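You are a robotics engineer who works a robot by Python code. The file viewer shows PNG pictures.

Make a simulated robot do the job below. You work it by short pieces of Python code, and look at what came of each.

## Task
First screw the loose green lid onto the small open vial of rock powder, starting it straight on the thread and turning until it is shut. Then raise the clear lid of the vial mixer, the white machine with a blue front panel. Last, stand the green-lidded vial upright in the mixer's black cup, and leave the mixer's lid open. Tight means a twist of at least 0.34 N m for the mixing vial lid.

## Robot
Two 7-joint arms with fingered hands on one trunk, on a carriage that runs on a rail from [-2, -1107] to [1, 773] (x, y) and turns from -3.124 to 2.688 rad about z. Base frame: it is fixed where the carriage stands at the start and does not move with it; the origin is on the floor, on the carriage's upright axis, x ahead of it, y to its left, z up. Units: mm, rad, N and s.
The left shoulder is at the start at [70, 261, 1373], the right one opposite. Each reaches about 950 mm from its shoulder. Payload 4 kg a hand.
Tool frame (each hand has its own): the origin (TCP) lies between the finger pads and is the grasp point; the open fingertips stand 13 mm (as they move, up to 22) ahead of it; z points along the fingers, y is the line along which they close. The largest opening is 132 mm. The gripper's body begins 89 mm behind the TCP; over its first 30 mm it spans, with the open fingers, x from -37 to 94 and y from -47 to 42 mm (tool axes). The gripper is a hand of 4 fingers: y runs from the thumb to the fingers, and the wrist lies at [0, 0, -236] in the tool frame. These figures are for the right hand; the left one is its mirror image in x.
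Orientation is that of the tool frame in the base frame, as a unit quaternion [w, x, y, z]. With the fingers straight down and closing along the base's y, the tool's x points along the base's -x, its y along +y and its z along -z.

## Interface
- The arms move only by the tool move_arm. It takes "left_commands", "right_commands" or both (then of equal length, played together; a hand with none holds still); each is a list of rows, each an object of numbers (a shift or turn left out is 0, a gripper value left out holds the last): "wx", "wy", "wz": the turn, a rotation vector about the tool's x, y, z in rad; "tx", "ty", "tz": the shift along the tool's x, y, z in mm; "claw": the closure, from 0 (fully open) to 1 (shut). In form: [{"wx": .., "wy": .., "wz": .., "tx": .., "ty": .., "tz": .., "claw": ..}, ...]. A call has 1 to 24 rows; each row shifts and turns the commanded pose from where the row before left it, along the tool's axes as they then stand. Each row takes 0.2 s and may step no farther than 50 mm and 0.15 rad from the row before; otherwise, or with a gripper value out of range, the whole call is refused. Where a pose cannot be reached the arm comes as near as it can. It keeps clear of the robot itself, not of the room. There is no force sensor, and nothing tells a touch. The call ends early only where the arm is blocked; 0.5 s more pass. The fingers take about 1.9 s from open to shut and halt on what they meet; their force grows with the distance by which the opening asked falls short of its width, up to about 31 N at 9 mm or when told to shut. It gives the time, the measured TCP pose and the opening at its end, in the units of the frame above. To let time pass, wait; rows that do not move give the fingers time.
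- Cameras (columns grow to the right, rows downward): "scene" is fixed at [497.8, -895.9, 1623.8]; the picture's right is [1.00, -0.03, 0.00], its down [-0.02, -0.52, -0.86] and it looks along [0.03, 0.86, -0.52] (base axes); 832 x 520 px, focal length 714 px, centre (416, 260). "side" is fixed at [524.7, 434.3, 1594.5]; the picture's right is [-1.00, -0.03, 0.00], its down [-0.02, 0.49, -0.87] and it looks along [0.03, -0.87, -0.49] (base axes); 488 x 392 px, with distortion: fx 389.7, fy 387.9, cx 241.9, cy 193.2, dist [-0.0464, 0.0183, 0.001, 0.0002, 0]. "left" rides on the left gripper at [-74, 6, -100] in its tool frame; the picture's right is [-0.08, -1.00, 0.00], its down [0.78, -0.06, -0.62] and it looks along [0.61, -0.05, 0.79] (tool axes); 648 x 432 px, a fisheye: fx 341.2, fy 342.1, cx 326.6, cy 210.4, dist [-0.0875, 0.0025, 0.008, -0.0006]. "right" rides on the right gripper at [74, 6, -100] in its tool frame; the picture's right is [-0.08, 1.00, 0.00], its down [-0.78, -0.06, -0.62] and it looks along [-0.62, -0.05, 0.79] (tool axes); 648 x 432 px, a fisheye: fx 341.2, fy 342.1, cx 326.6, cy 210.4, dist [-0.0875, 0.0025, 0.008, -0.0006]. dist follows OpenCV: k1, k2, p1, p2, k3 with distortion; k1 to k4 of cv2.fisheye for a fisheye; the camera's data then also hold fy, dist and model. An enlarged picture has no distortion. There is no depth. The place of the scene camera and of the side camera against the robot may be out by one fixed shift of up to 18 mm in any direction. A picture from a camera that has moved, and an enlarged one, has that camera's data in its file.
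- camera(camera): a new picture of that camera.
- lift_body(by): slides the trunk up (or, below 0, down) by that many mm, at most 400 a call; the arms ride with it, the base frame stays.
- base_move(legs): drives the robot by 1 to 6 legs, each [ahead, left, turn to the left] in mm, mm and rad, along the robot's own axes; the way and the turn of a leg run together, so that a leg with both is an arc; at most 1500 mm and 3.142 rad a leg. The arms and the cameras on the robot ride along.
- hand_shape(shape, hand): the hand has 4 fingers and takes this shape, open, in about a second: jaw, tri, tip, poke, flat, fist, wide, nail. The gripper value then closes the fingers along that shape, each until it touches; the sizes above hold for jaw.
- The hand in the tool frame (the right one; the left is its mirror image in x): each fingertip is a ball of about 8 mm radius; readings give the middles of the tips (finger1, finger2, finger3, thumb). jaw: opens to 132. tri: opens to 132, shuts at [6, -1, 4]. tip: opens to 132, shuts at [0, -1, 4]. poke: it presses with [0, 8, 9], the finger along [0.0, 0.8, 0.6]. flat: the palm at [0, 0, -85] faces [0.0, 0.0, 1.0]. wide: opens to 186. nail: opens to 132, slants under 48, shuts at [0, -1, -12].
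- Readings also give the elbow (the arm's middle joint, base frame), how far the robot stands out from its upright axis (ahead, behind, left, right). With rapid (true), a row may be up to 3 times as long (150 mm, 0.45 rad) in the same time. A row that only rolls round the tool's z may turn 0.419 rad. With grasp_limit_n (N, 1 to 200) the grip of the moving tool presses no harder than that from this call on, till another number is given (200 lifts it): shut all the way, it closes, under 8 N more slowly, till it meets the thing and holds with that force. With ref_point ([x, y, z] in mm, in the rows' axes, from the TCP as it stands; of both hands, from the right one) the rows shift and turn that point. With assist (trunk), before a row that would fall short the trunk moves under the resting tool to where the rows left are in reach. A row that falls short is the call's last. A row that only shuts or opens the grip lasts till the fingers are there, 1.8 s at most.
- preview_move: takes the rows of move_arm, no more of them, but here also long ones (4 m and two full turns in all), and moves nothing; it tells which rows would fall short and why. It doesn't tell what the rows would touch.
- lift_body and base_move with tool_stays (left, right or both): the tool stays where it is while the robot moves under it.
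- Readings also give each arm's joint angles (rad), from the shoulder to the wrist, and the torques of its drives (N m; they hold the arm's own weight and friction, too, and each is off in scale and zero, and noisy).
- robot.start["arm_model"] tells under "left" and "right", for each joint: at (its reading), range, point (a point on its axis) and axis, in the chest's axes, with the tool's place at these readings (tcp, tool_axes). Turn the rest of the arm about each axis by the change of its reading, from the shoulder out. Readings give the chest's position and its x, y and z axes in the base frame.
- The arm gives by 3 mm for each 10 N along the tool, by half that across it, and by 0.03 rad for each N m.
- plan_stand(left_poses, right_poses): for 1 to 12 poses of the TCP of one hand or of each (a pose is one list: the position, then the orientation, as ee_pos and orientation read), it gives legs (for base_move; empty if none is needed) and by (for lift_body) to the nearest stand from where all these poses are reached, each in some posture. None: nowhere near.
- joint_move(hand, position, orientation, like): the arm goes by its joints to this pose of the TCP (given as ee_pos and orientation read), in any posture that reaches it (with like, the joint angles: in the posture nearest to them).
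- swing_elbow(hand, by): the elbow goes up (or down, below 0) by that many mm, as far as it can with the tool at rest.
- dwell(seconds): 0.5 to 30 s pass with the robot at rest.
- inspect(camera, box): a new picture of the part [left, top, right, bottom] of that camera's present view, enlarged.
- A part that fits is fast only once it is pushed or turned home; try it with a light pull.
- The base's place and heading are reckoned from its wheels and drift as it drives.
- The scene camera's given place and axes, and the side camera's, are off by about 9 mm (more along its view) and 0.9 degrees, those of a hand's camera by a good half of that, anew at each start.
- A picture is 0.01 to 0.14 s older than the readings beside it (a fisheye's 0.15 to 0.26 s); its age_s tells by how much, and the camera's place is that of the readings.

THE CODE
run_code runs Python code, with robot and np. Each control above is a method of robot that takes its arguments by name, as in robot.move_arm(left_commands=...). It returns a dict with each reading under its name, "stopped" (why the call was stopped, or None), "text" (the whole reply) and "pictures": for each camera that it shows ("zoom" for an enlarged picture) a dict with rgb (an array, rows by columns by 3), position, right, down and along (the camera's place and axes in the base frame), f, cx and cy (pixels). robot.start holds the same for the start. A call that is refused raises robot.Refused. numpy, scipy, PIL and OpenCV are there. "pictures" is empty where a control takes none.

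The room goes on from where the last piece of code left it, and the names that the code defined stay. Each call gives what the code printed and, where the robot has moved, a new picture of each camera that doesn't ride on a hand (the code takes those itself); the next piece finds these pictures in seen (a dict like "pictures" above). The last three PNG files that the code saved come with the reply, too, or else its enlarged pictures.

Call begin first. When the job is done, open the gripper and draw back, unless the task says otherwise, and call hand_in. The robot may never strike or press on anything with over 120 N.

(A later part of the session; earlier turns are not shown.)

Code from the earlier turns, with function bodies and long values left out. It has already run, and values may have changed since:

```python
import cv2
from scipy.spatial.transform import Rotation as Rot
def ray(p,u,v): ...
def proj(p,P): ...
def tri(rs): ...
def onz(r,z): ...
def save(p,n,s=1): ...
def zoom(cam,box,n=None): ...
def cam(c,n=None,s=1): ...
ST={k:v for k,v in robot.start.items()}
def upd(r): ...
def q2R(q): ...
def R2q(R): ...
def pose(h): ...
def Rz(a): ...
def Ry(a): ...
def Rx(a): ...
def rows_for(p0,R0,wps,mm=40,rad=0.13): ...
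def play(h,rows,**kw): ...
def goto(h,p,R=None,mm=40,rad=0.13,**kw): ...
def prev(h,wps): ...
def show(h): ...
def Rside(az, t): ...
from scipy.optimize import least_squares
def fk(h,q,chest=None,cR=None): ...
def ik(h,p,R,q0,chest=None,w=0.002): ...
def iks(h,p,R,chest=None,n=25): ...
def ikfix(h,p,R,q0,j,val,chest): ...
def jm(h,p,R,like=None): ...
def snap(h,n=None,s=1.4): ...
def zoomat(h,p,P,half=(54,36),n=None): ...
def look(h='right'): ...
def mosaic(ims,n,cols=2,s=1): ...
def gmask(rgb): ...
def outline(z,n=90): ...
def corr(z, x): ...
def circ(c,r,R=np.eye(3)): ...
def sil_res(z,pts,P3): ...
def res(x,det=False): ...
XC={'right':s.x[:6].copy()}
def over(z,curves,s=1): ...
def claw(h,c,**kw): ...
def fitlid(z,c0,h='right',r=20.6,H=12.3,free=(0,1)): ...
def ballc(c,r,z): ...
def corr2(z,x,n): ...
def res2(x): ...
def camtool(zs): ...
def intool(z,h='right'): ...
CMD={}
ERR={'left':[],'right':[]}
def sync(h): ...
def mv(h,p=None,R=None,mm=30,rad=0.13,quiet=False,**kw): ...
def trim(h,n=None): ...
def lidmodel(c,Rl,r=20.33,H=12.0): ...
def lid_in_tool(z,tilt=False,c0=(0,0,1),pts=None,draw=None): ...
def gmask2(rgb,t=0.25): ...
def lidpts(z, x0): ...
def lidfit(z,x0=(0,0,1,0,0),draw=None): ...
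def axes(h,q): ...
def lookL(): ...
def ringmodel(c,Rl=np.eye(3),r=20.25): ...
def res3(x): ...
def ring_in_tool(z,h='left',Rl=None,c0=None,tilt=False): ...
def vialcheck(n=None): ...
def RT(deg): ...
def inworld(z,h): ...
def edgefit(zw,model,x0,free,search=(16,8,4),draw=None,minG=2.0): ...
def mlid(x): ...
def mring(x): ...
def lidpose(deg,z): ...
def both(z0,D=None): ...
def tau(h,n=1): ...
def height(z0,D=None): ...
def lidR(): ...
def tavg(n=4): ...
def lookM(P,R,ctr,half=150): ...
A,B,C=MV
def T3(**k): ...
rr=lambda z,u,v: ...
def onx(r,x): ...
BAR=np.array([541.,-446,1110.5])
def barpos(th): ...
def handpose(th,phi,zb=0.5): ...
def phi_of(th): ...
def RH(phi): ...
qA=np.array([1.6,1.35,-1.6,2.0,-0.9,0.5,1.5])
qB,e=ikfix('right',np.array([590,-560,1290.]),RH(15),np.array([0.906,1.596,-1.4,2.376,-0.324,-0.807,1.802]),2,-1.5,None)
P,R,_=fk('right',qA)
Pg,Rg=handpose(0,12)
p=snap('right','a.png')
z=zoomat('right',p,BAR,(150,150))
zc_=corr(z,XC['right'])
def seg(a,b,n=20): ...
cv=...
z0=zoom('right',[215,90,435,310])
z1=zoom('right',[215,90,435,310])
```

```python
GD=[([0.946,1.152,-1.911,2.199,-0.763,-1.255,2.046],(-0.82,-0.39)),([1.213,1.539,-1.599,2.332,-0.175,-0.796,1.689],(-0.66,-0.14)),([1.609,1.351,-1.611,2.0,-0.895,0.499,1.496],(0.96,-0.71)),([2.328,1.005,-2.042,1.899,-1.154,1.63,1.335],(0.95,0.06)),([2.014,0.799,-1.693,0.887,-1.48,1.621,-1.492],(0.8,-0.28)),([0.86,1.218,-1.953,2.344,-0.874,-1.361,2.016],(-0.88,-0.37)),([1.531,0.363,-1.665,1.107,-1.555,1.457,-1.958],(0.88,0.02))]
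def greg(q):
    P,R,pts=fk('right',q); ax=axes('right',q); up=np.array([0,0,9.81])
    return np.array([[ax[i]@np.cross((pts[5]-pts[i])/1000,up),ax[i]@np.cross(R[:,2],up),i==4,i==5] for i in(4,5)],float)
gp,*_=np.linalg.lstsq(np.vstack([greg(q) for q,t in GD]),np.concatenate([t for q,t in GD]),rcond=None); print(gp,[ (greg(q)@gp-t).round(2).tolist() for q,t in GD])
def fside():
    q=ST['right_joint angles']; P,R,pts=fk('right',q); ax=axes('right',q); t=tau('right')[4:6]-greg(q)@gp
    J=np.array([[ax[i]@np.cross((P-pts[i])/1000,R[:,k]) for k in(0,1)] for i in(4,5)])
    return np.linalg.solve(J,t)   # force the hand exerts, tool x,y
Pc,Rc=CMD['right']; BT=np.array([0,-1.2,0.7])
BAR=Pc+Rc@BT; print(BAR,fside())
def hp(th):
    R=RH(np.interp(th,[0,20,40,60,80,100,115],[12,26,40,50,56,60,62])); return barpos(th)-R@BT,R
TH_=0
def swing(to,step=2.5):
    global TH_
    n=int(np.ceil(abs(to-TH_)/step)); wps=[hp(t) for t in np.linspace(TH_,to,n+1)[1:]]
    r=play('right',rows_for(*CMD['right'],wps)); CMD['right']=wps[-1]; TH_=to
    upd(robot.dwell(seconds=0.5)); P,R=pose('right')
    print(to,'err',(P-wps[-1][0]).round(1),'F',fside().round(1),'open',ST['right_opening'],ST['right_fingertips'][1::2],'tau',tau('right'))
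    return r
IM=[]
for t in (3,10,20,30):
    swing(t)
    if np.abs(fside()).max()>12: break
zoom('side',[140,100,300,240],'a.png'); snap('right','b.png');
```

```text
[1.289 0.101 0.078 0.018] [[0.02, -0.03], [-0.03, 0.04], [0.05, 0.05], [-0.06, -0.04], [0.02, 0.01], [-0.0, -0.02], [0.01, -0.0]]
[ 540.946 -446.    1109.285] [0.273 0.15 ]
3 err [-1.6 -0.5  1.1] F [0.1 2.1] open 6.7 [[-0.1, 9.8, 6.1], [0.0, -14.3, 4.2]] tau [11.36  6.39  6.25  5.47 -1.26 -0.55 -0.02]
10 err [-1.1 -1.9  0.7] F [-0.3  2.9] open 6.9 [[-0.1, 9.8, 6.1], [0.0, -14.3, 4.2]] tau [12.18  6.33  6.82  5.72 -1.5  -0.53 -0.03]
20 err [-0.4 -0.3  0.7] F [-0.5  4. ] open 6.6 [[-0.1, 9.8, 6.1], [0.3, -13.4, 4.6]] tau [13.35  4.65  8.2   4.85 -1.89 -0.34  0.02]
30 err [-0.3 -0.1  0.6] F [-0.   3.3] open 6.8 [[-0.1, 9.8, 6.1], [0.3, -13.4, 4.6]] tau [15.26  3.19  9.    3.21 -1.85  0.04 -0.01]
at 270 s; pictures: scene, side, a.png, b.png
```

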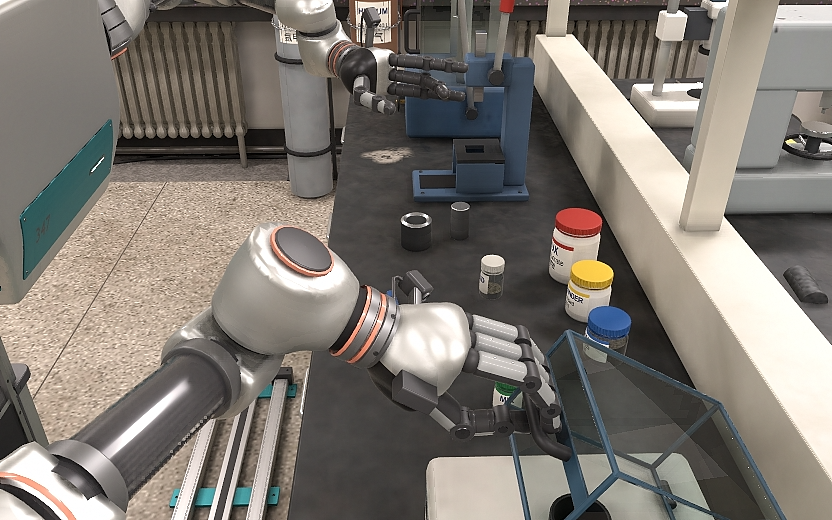

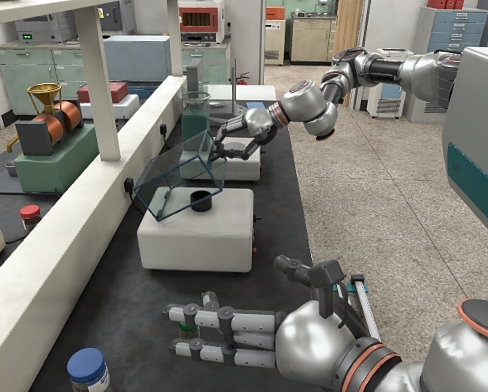

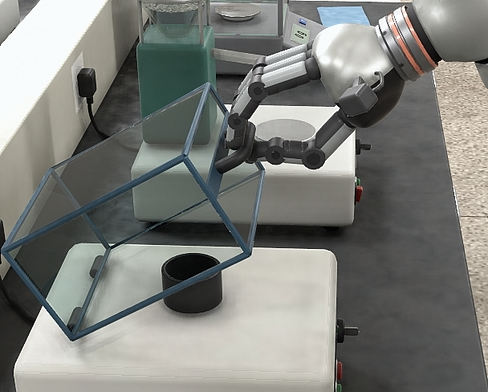

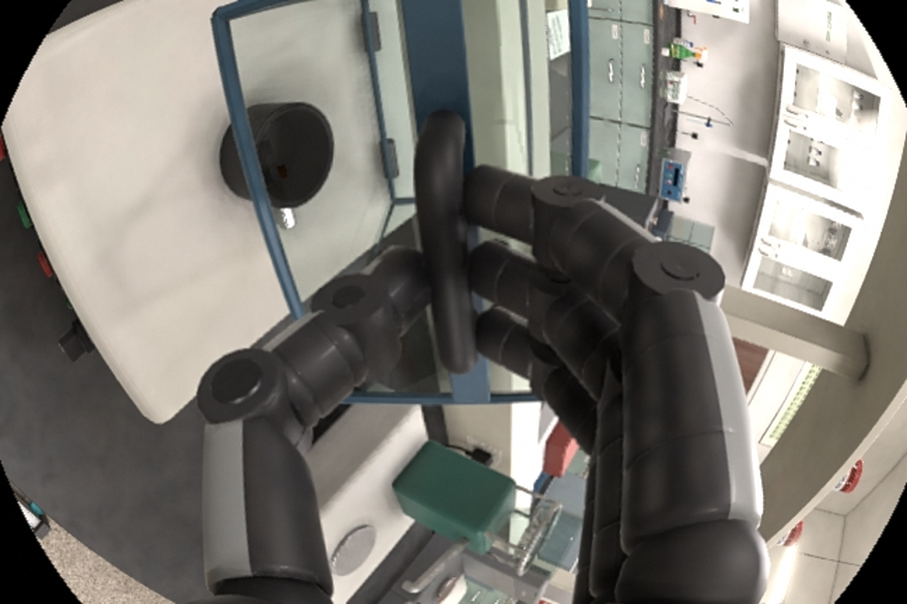

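```python
for t in (40,50,58,64,70,74,78):
    swing(t,2.0)
    if np.abs(fside()).max()>8: break
zoom('side',[100,60,280,240],'a.png'); snap('right','b.png');
```

```text
40 err [-1.8 -0.4  0.1] F [-0.2  2.9] open 6.9 [[-0.1, 9.8, 6.1], [-0.4, -14.0, 2.6]] tau [16.6   1.56  9.53  1.3  -1.8   0.2   0.02]
50 err [ 0.7  0.1 -0.1] F [2.2 3.1] open 6.8 [[-0.1, 9.8, 6.1], [-0.4, -14.0, 2.6]] tau [18.74 -0.48 10.51  1.5  -1.74  0.92  0.  ]
58 err [-0.8 -0.1  0.4] F [-0.1  4.4] open 6.9 [[-0.1, 9.8, 6.1], [-0.4, -14.0, 2.6]] tau [21.79 -0.22 11.63  0.06 -2.1   0.62  0.04]
64 err [ 0.3 -0.4  1.5] F [1.4 3.6] open 6.9 [[-0.1, 9.8, 6.1], [-0.4, -14.0, 2.6]] tau [22.66 -1.17 11.46  0.35 -1.77  0.96  0.02]
70 err [-2.   0.1  0.1] F [0.6 3.3] open 6.9 [[-0.1, 9.8, 6.1], [-0.4, -14.0, 2.6]] tau [23.55 -1.16 10.72  0.15 -1.73  0.84  0.02]
74 err [-1.5 -1.2  1.7] F [-0.2  3.1] open 7.0 [[-0.1, 9.8, 6.1], [-0.1, -14.3, 3.8]] tau [24.1  -1.01 10.72 -0.63 -1.73  0.69 -0.02]
78 err [-0.3 -0.1  0.7] F [1.7 1.3] open 7.0 [[-0.1, 9.8, 6.1], [0.2, -15.5, 4.1]] tau [23.59 -1.69  9.83  0.32 -1.14  0.86 -0.05]
at 282 s; pictures: scene, side, a.png, b.png
```

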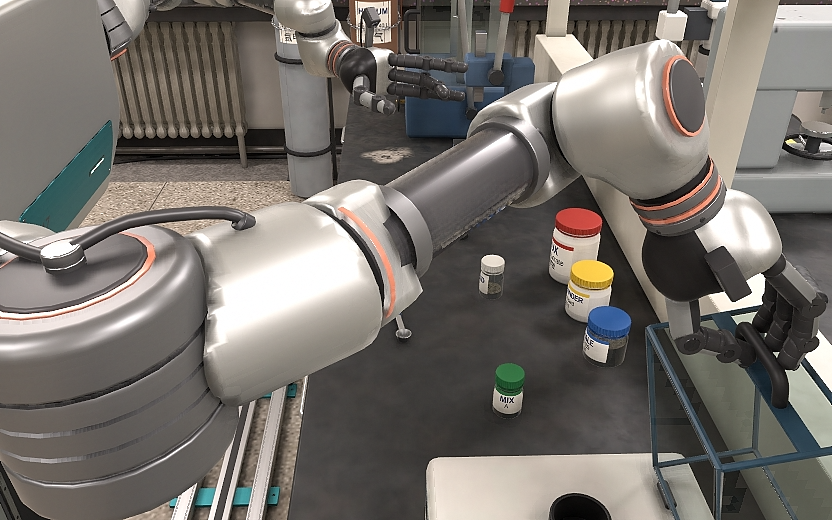

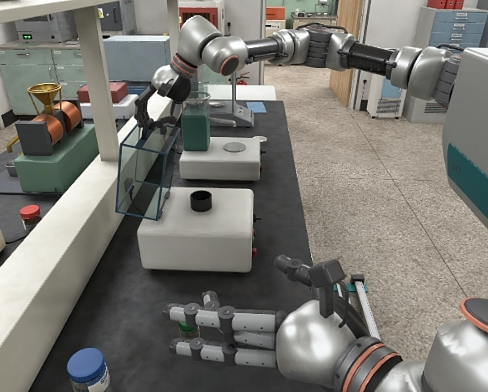

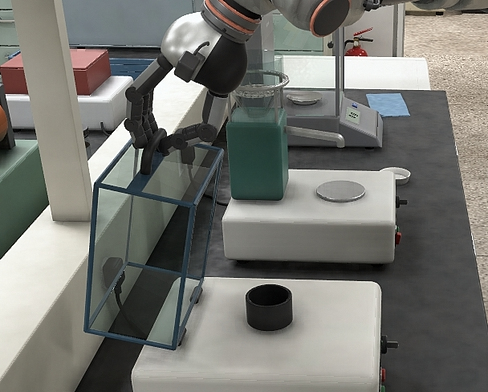

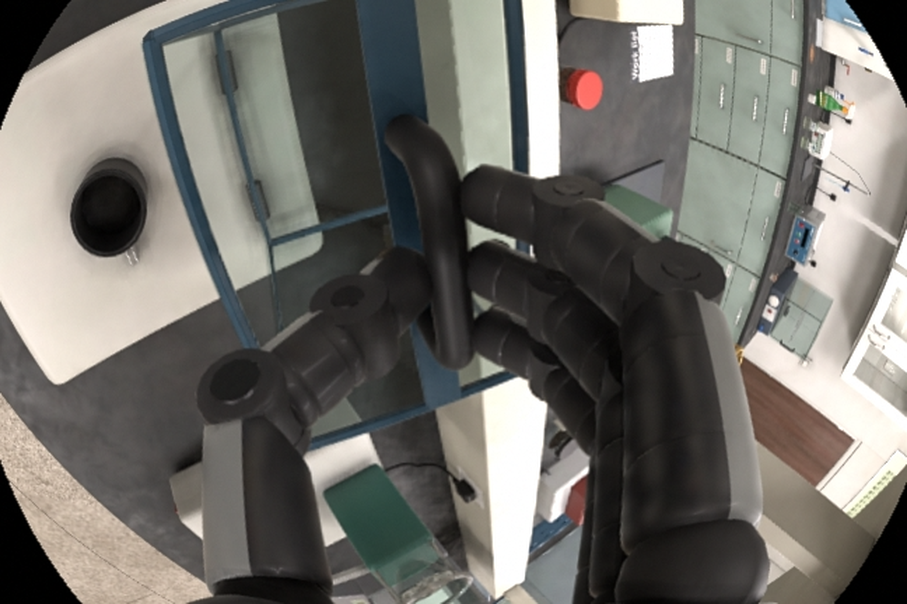

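```python
for t in (81,84,87,90,93,96,99,102):
    swing(t,1.5)
    if fside()[1]>5.5 or abs(fside()[0])>6: break
zoom('side',[90,60,270,240],'a.png'); snap('right','b.png'); show('right')
```

```text
81 err [-1.6 -0.6  1.1] F [2.  1.4] open 7.0 [[-0.1, 9.8, 6.1], [-0.2, -14.4, 2.7]] tau [24.17 -1.33  9.77  0.45 -1.09  0.94  0.  ]
84 err [-1.4 -1.7  2.1] F [2.2 0.2] open 7.2 [[-0.1, 9.8, 6.1], [-0.2, -14.4, 2.7]] tau [24.59 -1.62  9.21  0.76 -0.82  0.8   0.03]
87 err [-0.4 -0.2  2.5] F [0.4 3.2] open 6.8 [[-0.1, 9.8, 6.1], [-0.2, -14.4, 2.7]] tau [26.54 -1.17  9.81 -0.11 -1.58  0.96  0.  ]
90 err [-2.5 -0.5  3.1] F [1.3 2.2] open 6.8 [[-0.1, 9.8, 6.1], [-0.9, -14.4, 4.7]] tau [26.61 -0.82  9.45  0.26 -1.24  0.97  0.  ]
93 err [-1.6 -0.4  3. ] F [ 2.2 -1.1] open 6.8 [[-0.1, 9.8, 6.1], [-0.6, -13.7, 3.3]] tau [25.36 -1.88  8.89  0.83 -0.52  0.57  0.  ]
96 err [-2.4 -0.7  2.2] F [ 2.4 -0.6] open 6.7 [[-0.1, 9.8, 6.1], [-0.6, -13.7, 3.3]] tau [25.32 -2.06  7.68  0.82 -0.54  0.66 -0.02]
99 err [-1.2 -1.1  2. ] F [ 2.4 -0.3] open 6.7 [[-0.1, 9.8, 6.1], [-0.6, -13.7, 3.3]] tau [25.66 -1.73  7.3   0.65 -0.57  0.71 -0.01]
102 err [-6.9 -0.2  5.2] F [3.7 5.8] open 7.3 [[-0.5, 9.3, 5.0], [-0.6, -15.8, 2.8]] tau [25.51 -1.52  6.47 -0.31 -1.2   2.04 -0.05]
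right [ 864.1 -446.2 1259.9] [0.183, 0.684, 0.682, 0.18] open 7.1 
 tips [[22.5, 8.8, 5.8], [-0.1, 9.2, 5.7], [-22.9, 8.8, 5.4], [0.0, -15.8, 3.5]] 
 q [1.66, 0.428, -1.62, 0.974, 1.361, -1.169, 0.599] 
 tau [24.82, -1.29, 6.32, -0.49, -1.28, 2.13, -0.07] elbow [419.3, -538.4, 1433.4]
at 292 s; pictures: scene, side, a.png, b.png
```

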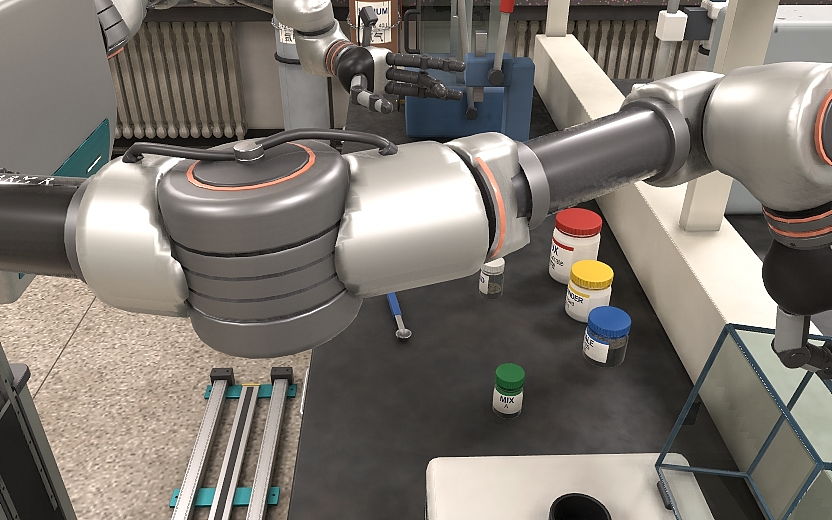

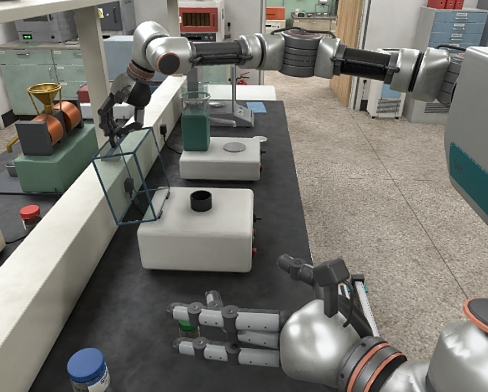

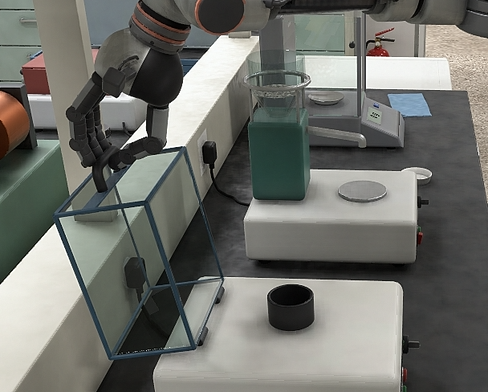

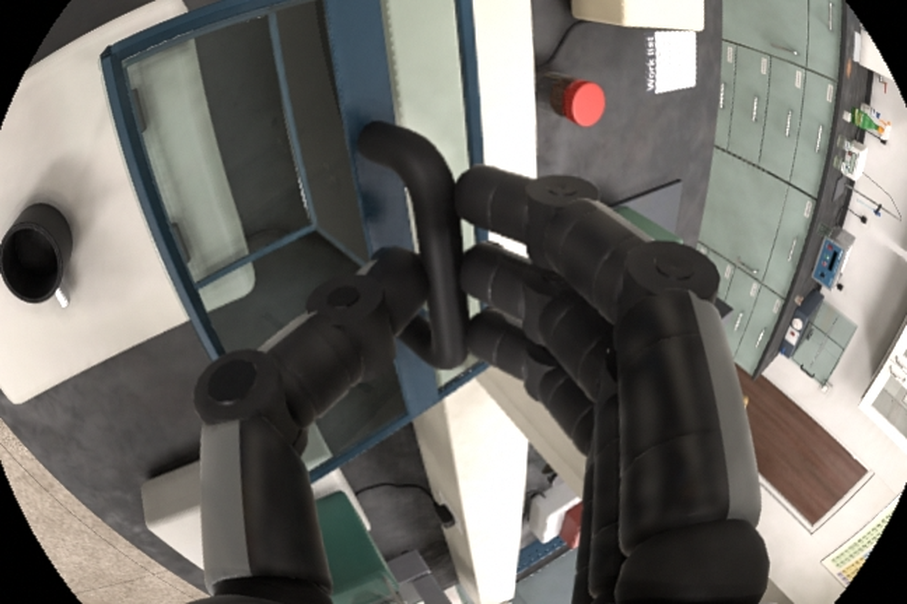

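```python
swing(100,1.0)
claw('right',0.82); upd(robot.dwell(seconds=0.5)); print(fside()); sync('right'); P,R=CMD['right']
mv('right',P-R[:,2]*18,mm=6); print(fside())
mv('right',P-R[:,2]*70+[0,0,10],mm=15); upd(robot.dwell(seconds=3))
zoom('side',[90,60,270,240],'a.png'); snap('right','b.png'); show('right')
```

```text
100 err [-1.5 -0.1  2.9] F [ 0.4 -0.3] open 6.4 [[-0.9, 10.1, 6.2], [0.2, -15.2, 2.5]] tau [26.61 -0.29  6.68 -0.16 -0.87  0.41 -0.09]
right open 23.9 [[23.0, 19.9, 4.7], [-0.2, 20.1, 5.1], [-23.4, 19.7, 5.6], [-0.2, -21.9, 3.7]]
[-0.269  0.467]
right at [ 853.9 -447.2 1274. ] err [-0.8   -0.949  0.411] [0. 0. 0.] open 23.9 tau [27.07, -0.53, 7.54, -0.29, -0.97, 0.42, -0.04]
[ 0.086 -0.015]
right at [ 828.7 -446.3 1330.2] err [-0.002 -0.191  1.578] [0. 0. 0.] open 23.9 tau [25.44, -1.04, 7.73, -0.36, -0.99, 0.33, -0.07]
right [ 828.7 -446.2 1330. ] [0.184, 0.683, 0.683, 0.182] open 23.9 
 tips [[23.0, 19.9, 4.7], [-0.2, 20.1, 5.1], [-23.4, 19.7, 5.6], [-0.2, -21.9, 3.7]] 
 q [1.754, 0.538, -1.569, 1.199, 1.354, -1.307, 0.689] 
 tau [25.47, -0.77, 7.74, -0.25, -1.04, 0.41, -0.04] elbow [401.1, -571.9, 1462.8]
at 302 s; pictures: scene, side, a.png, b.png
```

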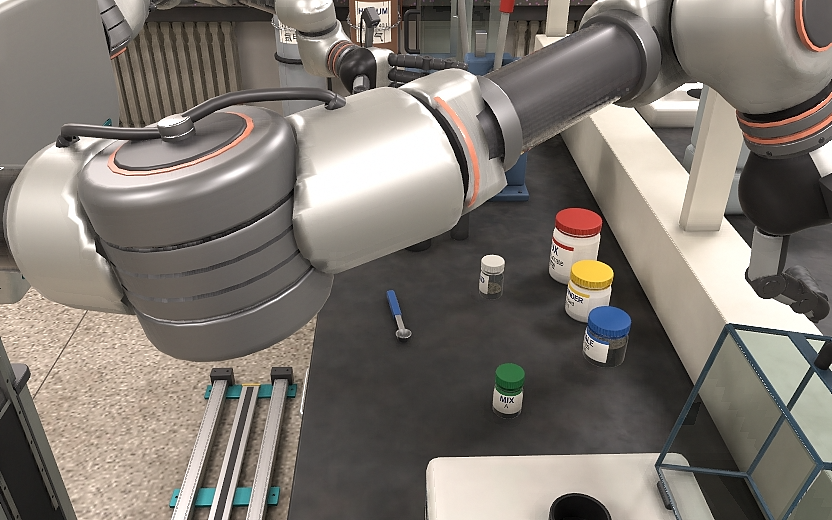

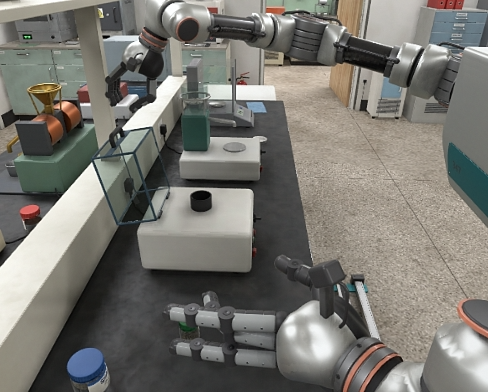

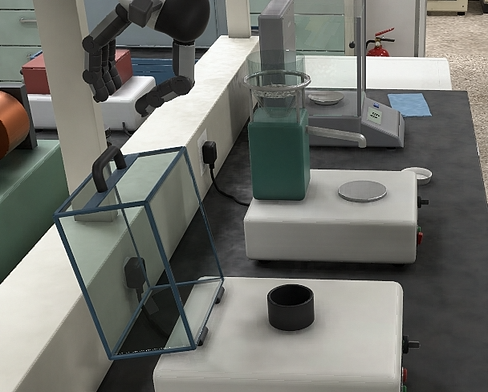

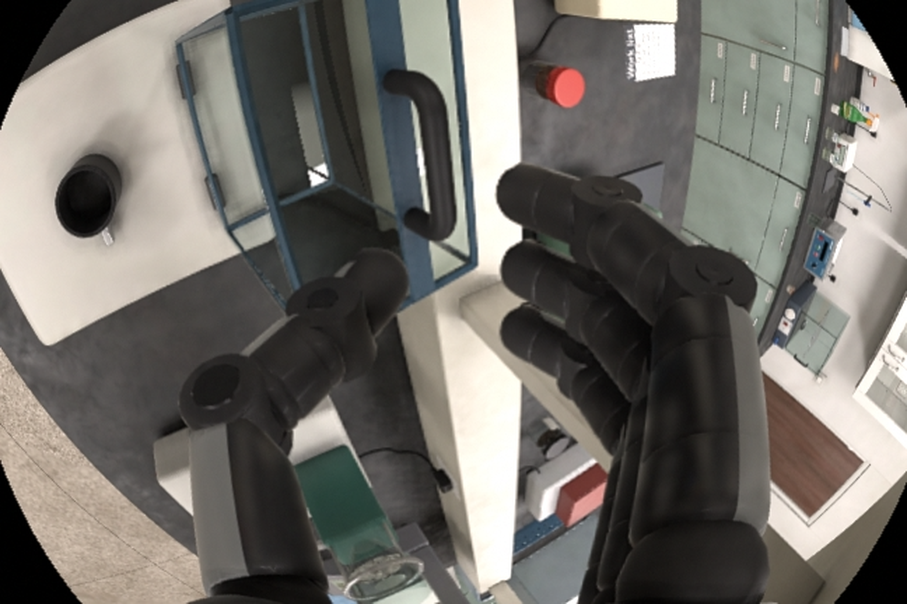

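```python
mv('right',[720,-446,1340],RH(65)); mv('right',[640,-446,1300],RH(80))
claw('right',0.3)
r=upd(robot.lift_body(by=-100)); r=upd(robot.base_move(legs=[[0,60,0]])); sync('right'); sync('left'); show('right'); show('left')
CUP=np.array([659.5,-446,1077.])
print(prev('right',[([660,-446,1160],RT(270)),([660,-446,1116],RT(270)),([650,-400,1200],RT(270)),([647,-116,1150],RT(270)),([647,-116,968],RT(270))]))
CV=[]
def lookC(P,R):
    mv('right',P,R); p=snap('right'); d=np.linalg.norm(CUP-p['position']); hw=int(341*45/d)
    z=zoomat('right',p,CUP-[0,0,10],(hw,hw)); CV.append(corr(z,XC['right']))
lookC([660,-440,1170],RT(270))
lookC([660,-475,1170],RT(270)@Ry(0.25))
lookC([650,-446,1170],RT(360))
mosaic([c['rgb'] for c in CV],'a.png',2,1.0); show('right')
```

```text
right at [ 719.6 -444.7 1340.1] err [-0.4  1.3  0.1] [ 0.003 -0.003 -0.001] open 23.9 tau [21.61, -1.98, 9.26, -1.11, -1.03, 0.21, -0.05]
right at [ 639.4 -447.5 1301.7] err [-0.6 -1.5  1.7] [ 0.007 -0.002 -0.001] open 24.0 tau [20.89, -2.12, 8.91, -1.28, -0.92, 0.13, -0.08]
right open 92.5 [[23.2, 53.5, 5.5], [-0.1, 54.2, 6.1], [-23.2, 54.0, 6.2], [-0.1, -55.6, 4.3]]
right [ 639.6 -386.2 1201.7] [0.061, 0.705, 0.703, 0.063] open 92.7 
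 tips [[23.2, 53.5, 5.5], [-0.1, 54.2, 6.1], [-23.2, 54.0, 6.2], [-0.1, -55.6, 4.3]] 
 q [1.827, 0.822, -1.574, 1.778, 1.641, -1.611, 0.958] 
 tau [20.6, -1.42, 8.78, -1.27, -1.02, 0.19, -0.05] elbow [336.8, -600.6, 1369.4]
left [ 520.1  172.1 1189.5] [0.604, 0.322, 0.668, -0.291] open 85.1 
 tips [[-22.7, 101.6, -11.9], [-0.1, 50.6, 4.6], [23.3, 102.0, -11.8], [-0.1, -51.4, 3.4]] 
 q [1.702, 1.566, -1.787, 2.32, 2.819, -0.148, 0.255] 
 tau [8.66, -3.25, 8.94, 0.19, -0.35, 0.37, 0.03] elbow [104.0, 543.7, 1297.0]
every row is in reach
right fingertips at the last pose, as now bent (base frame): [[700.0, -93.0, 962.0], [700.0, -116.0, 961.0], [700.0, -139.0, 961.0], [591.0, -116.0, 964.0]]
right at [ 659.8 -440.7 1168.2] err [-0.2 -0.7 -1.8] [ 0.001  0.004 -0.003] open 92.7 tau [22.89, -1.39, 8.15, -0.27, -0.88, 0.16, -0.01]
right at [ 658.7 -476.1 1168.4] err [-1.3 -1.1 -1.6] [-0.     0.    -0.001] open 92.7 tau [21.98, -1.26, 8.41, 0.01, -0.66, 0.17, 0.0]
right at [ 648.7 -449.  1168. ] err [-1.3 -3.  -2. ] [ 0.004 -0.    -0.002] open 92.7 tau [22.13, -1.48, 8.52, -0.36, -0.65, 0.01, -0.01]
right [ 648.6 -449.1 1168.1] [0.0, 0.0, 1.0, 0.002] open 92.7 
 tips [[23.2, 53.5, 5.5], [-0.1, 54.2, 6.1], [-23.2, 54.0, 6.2], [-0.1, -55.6, 4.3]] 
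 q [1.714, 0.806, -1.496, 1.539, 1.669, -1.751, -0.827] 
 tau [22.39, -0.78, 8.23, -0.01, -0.72, 0.04, -0.02] elbow [345.0, -599.2, 1340.6]
at 317 s; pictures: scene, side, a.png
```

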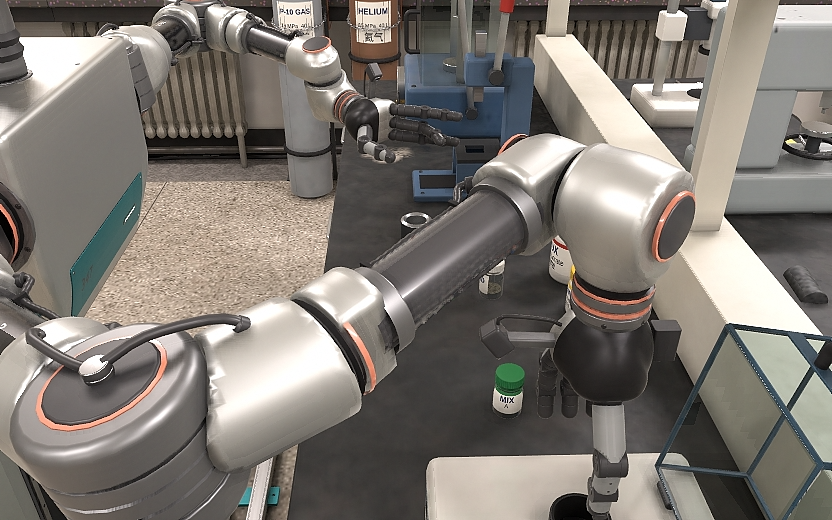

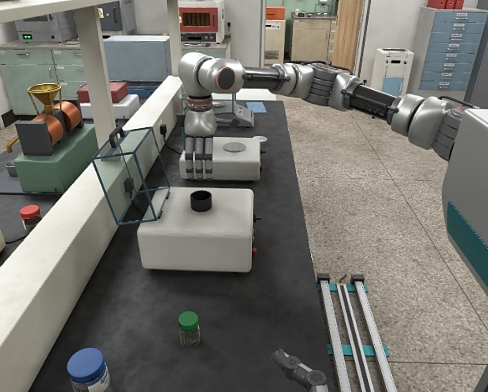

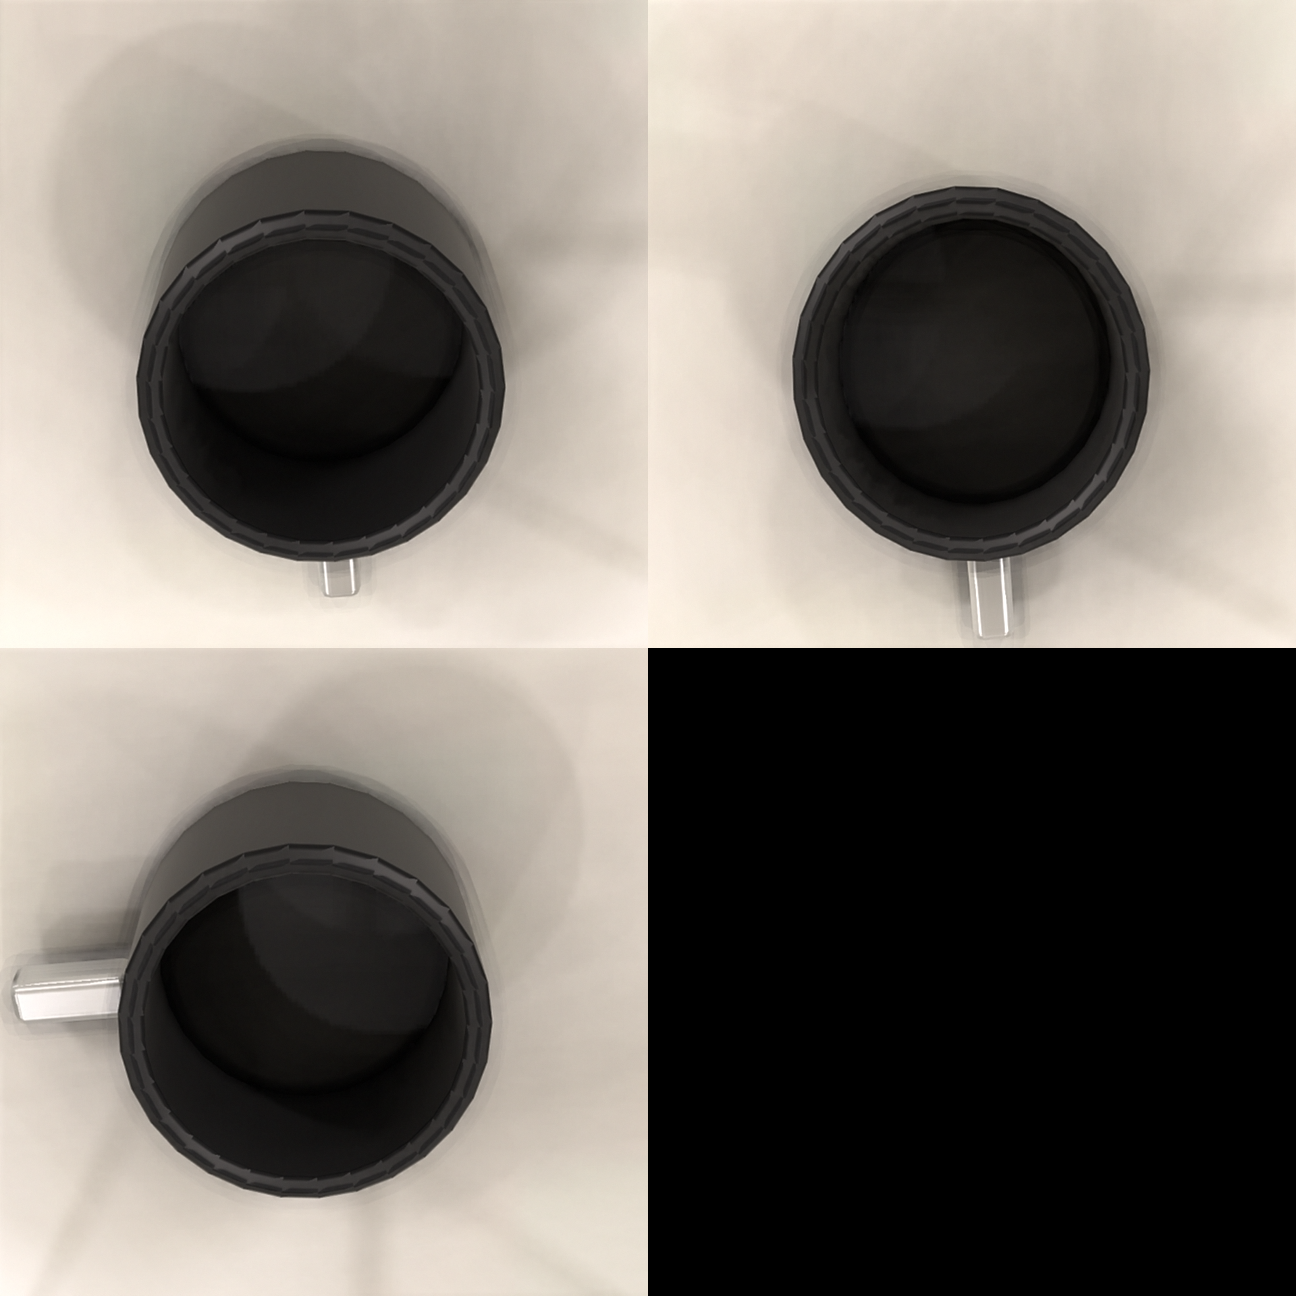

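```python
def darkoutline(z,n=120):
    g=cv2.GaussianBlur(z['rgb'].astype(float).mean(2),(0,0),0.8); m=(g<115).astype(np.uint8)
    m=cv2.morphologyEx(m,cv2.MORPH_OPEN,np.ones((9,9),np.uint8))
    cs,_=cv2.findContours(m,cv2.RETR_EXTERNAL,cv2.CHAIN_APPROX_NONE); c=max(cs,key=cv2.contourArea)[:,0].astype(float)
    return c[np.linspace(0,len(c)-1,n).astype(int)]+.5
CP=[darkoutline(z) for z in CV]
def mcup(x): return np.vstack([circ(x[:3],x[3]),circ([x[0],x[1],x[4]],x[3])])
sc_=least_squares(lambda x:np.concatenate([sil_res(z,p,mcup(x)) for z,p in zip(CV,CP)]),[659.5,-446,1077,27,1043],loss='soft_l1',f_scale=0.3); print(sc_.x,np.median(np.abs(sc_.fun)))
xc=sc_.x
for z,p in zip(CV,CP):
    print(least_squares(lambda y:sil_res(z,p,mcup(np.r_[y,xc[2:]])),xc[:2],loss='soft_l1',f_scale=0.3).x)
ims=[]
for z in CV:
    zz=dict(z); zz['rgb']=(255*(z['rgb']/255.)**0.5).astype(np.uint8)
    ims.append(over(zz,[circ(xc[:3],xc[3]),circ(xc[:3],xc[3]-3.5),circ([xc[0],xc[1],1046],xc[3]-3.5)]))
mosaic(ims,'a.png',2,1.0)
```

```text
[ 659.732 -448.014 1074.5     29.448 1038.654] 0.31948032135022586
[ 659.695 -448.29 ]
[ 659.858 -447.602]
[ 659.565 -448.303]
at 317 s; pictures: a.png
```

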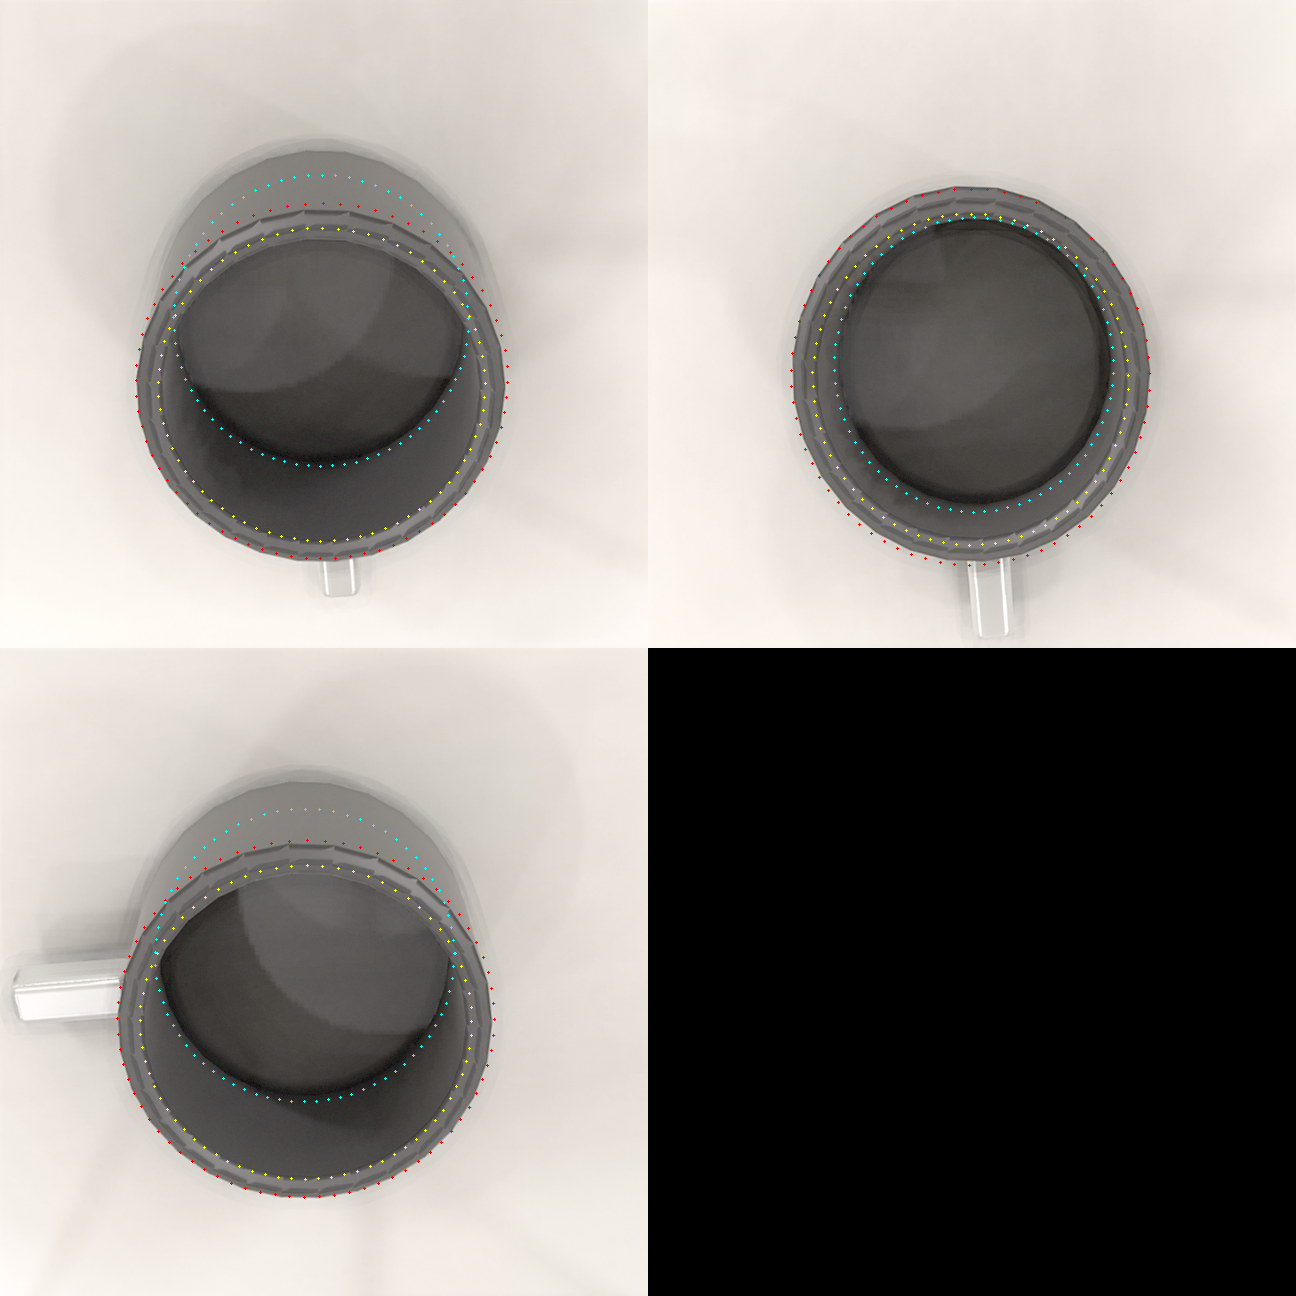

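```python
CUP=np.array([659.7,-447.3,1077.])
claw('right',0.52)
mv('right',[640,-380,1200],RT(300)); mv('right',[647,-200,1180],RT(270)); mv('right',[647,-116,1060]); ERR['right']=[]
mv('right',[647,-116,1020],mm=15); mv('right',[647,-116,1000],mm=10); trim('right')
upd(robot.dwell(seconds=0.5)); zr=zoom('right',[245,70,405,230]); D=[]
x=edgefit(inworld(zr,'right'),mlid,[647,-116,972.5,0,0],[0,1,2],(30,12,5),draw=D); print(x)
def farfit(w,x0):
    return edgefit(w,mlid,x0,[0,1],(20,10,5))
print(farfit(inworld(zr,'right'),[647,-116,972.5,0,0])); mosaic(D,'a.png',1); show('right')
```

```text
right open 63.2 [[22.8, 39.9, 5.5], [0.3, 39.0, 4.9], [-22.7, 39.2, 5.1], [0.4, -41.0, 4.3]]
right at [ 639.3 -380.4 1198.8] err [-0.7 -0.4 -1.2] [ 0.002  0.003 -0.004] open 63.2 tau [22.32, -1.8, 8.72, -0.89, -0.74, 0.03, -0.14]
right at [ 646.4 -200.6 1179.6] err [-0.6 -0.6 -0.4] [-0.001  0.001  0.003] open 63.2 tau [24.14, 0.68, 8.86, -0.54, -0.9, 0.16, -0.05]
right at [ 647.3 -114.  1059.6] err [ 0.3  2.  -0.4] [-0.003  0.006  0.003] open 63.2 tau [24.96, 0.71, 8.53, -0.2, -0.89, 0.11, -0.01]
right at [ 645.6 -115.6 1018.7] err [-1.4  0.4 -1.3] [-0.001  0.004  0.003] open 63.2 tau [25.2, 0.67, 8.25, 0.07, -0.94, 0.13, -0.01]
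right at [ 647.  -116.5  999.8] err [ 0.  -0.5 -0.2] [-0.001  0.004  0.003] open 63.2 tau [25.13, -0.61, 8.57, -0.03, -0.86, 0.04, 0.03]
trim [-0.7   -0.05  -0.75  -0.001  0.004  0.003]
(array([ 648.007, -114.834,  977.002,    0.   ,    0.   ]), 111, 0.143)
(array([ 647.75 , -116.552,  972.5  ,    0.   ,    0.   ]), 103, 0.21)
right [ 647.  -116.2 1000.1] [-0.001, 0.706, 0.708, -0.002] open 63.2 
 tips [[22.8, 39.9, 5.5], [0.3, 39.0, 4.9], [-22.7, 39.2, 5.1], [0.4, -41.0, 4.3]] 
 q [1.522, 0.183, -1.689, 1.388, 1.55, -1.438, 1.203] 
 tau [25.35, 0.84, 8.22, 0.28, -0.85, 0.0, -0.02] elbow [440.4, -386.3, 1281.0]
at 327 s; pictures: scene, side, a.png
```

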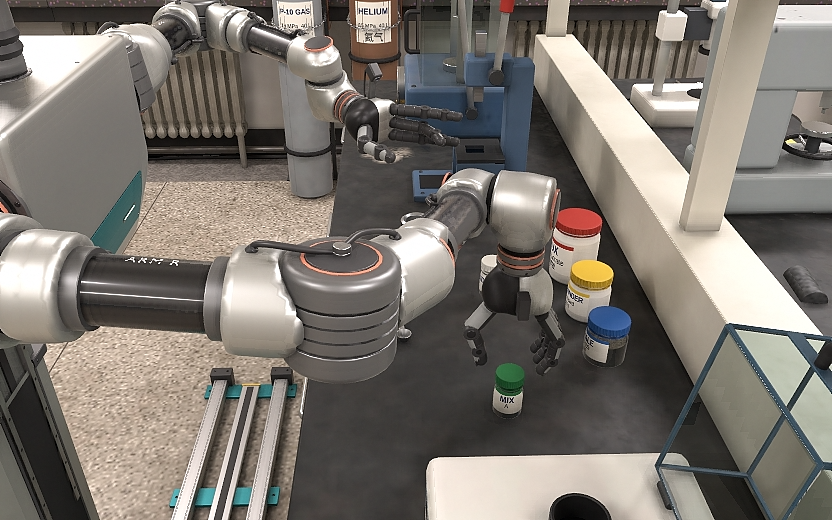

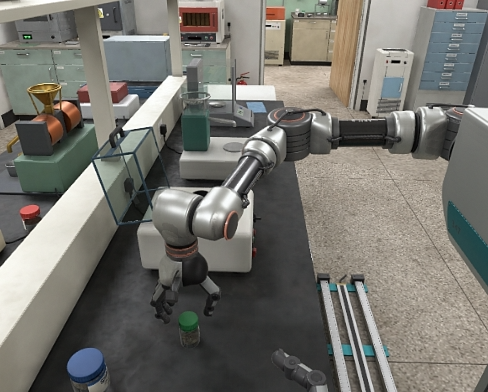

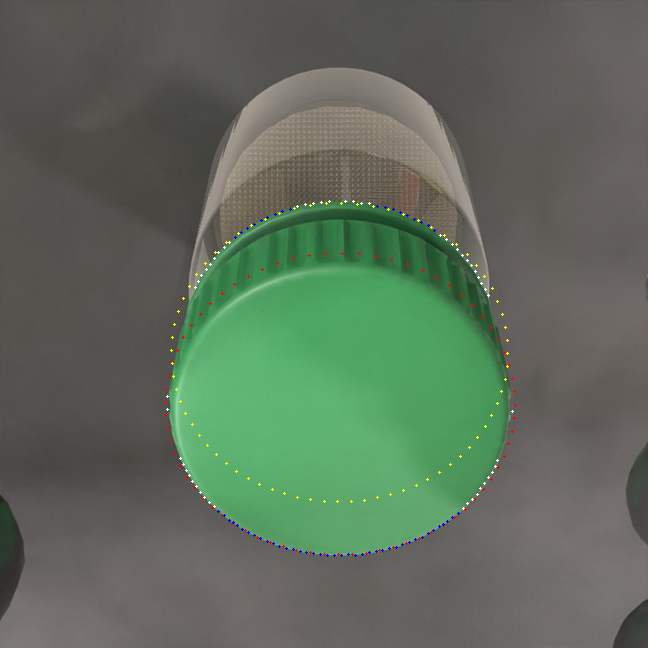

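```python
def mcap(x):
    Rl=Rot.from_rotvec([x[3],x[4],0]).as_matrix(); n=Rl[:,2]; c=np.array(x[:3])
    return np.vstack([circ(c,19.83,Rl),circ(c-0.8*n,20.33,Rl),circ(c-12*n,20.33,Rl),circ(c-17.8*n,20.25,Rl)])
x=edgefit(inworld(zr,'right'),mcap,[647.7,-116.5,972.5,0,0],[0,1,2],(14,8,5)); print(x)
AX=x[0][:2].copy(); CTOOL=np.array([0,0.2,-1.8])
mv('right',*lidpose(270,982),mm=8); mv('right',*lidpose(270,972.5),mm=5); upd(robot.dwell(seconds=0.5))
zr=zoom('right',[225,70,425,270]); x=edgefit(inworld(zr,'right'),mcap,np.r_[AX,972.5,0,0],[0,1,2],(14,8,5)); print(x)
AX=x[0][:2].copy(); mv('right',*lidpose(270,x[0][2]),mm=5)
claw('right',1.0,grasp_limit_n=14); upd(robot.dwell(seconds=1.5)); show('right')
z1=zoom('right',[225,70,425,270]); s1=zoom('scene',[470,345,550,425])
P,R=CMD['right']; ZG=P[2]; mv('right',P+[0,0,16],mm=4); mv('right',P+[0,0,50],mm=10); upd(robot.dwell(seconds=1.0)); show('right')
z2=zoom('right',[225,70,425,270]); s2_=zoom('scene',[470,320,550,400])
mosaic([z1['rgb'],z2['rgb']],'a.png',2); mosaic([s1['rgb'][:,150:680],s2_['rgb'][:,150:680]],'b.png',2)
```

```text
(array([ 647.715, -118.959,  971.787,    0.   ,    0.   ]), 166, 0.034)
right at [ 649.4 -118.3  979.8] err [ 1.885  0.659 -0.4  ] [ 0.     0.003 -0.003] open 63.2 tau [24.55, 0.73, 7.98, 0.54, -0.94, 0.16, -0.03]
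right at [ 647.9 -119.6  971.2] err [ 0.385 -0.641  0.5  ] [ 0.     0.003 -0.003] open 63.2 tau [25.11, -0.51, 7.87, 0.1, -0.88, 0.16, -0.05]
(array([ 646.674, -118.509,  970.796,    0.   ,    0.   ]), 128, 0.034)
right at [ 647.2 -118.4  969.3] err [0.726 0.109 0.304] [ 0.     0.003 -0.003] open 63.2 tau [24.62, -0.38, 7.99, -0.01, -0.93, 0.13, -0.08]
right open 29.4 [[22.9, 18.8, 4.9], [-0.2, 27.3, 6.0], [-22.9, 16.1, 6.2], [-0.3, -29.1, 3.5]]
right [ 647.1 -118.4  969.4] [-0.001, 0.708, 0.706, -0.001] open 26.7 
 tips [[23.2, 12.0, 4.6], [-0.1, 24.7, 5.1], [-23.4, 11.1, 5.0], [-0.9, -27.8, 2.9]] 
 q [1.494, 0.176, -1.728, 1.367, 1.534, -1.389, 1.203] 
 tau [25.12, -0.14, 8.21, 0.26, -0.81, 0.05, -0.03] elbow [440.2, -385.8, 1267.0]
right at [ 646.2 -118.9  986.3] err [-0.274 -0.391  1.304] [ 0.     0.003 -0.003] open 26.6 tau [25.11, -0.48, 8.56, -0.14, -0.77, 0.0, -0.06]
right at [ 646.8 -118.7 1020.6] err [ 0.326 -0.191  1.604] [ 0.001  0.001 -0.003] open 26.6 tau [25.44, -0.28, 8.68, 0.09, -0.81, 0.0, -0.06]
right [ 647.  -118.8 1020.4] [-0.001, 0.708, 0.706, -0.001] open 26.6 
 tips [[23.2, 12.0, 4.6], [-0.1, 24.7, 5.1], [-23.4, 11.1, 5.0], [-0.9, -27.8, 2.9]] 
 q [1.557, 0.195, -1.676, 1.405, 1.578, -1.463, 1.215] 
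 tau [24.91, 0.05, 8.47, 0.03, -0.82, 0.06, -0.02] elbow [438.8, -392.0, 1295.0]
at 336 s; pictures: scene, side, a.png, b.png
```

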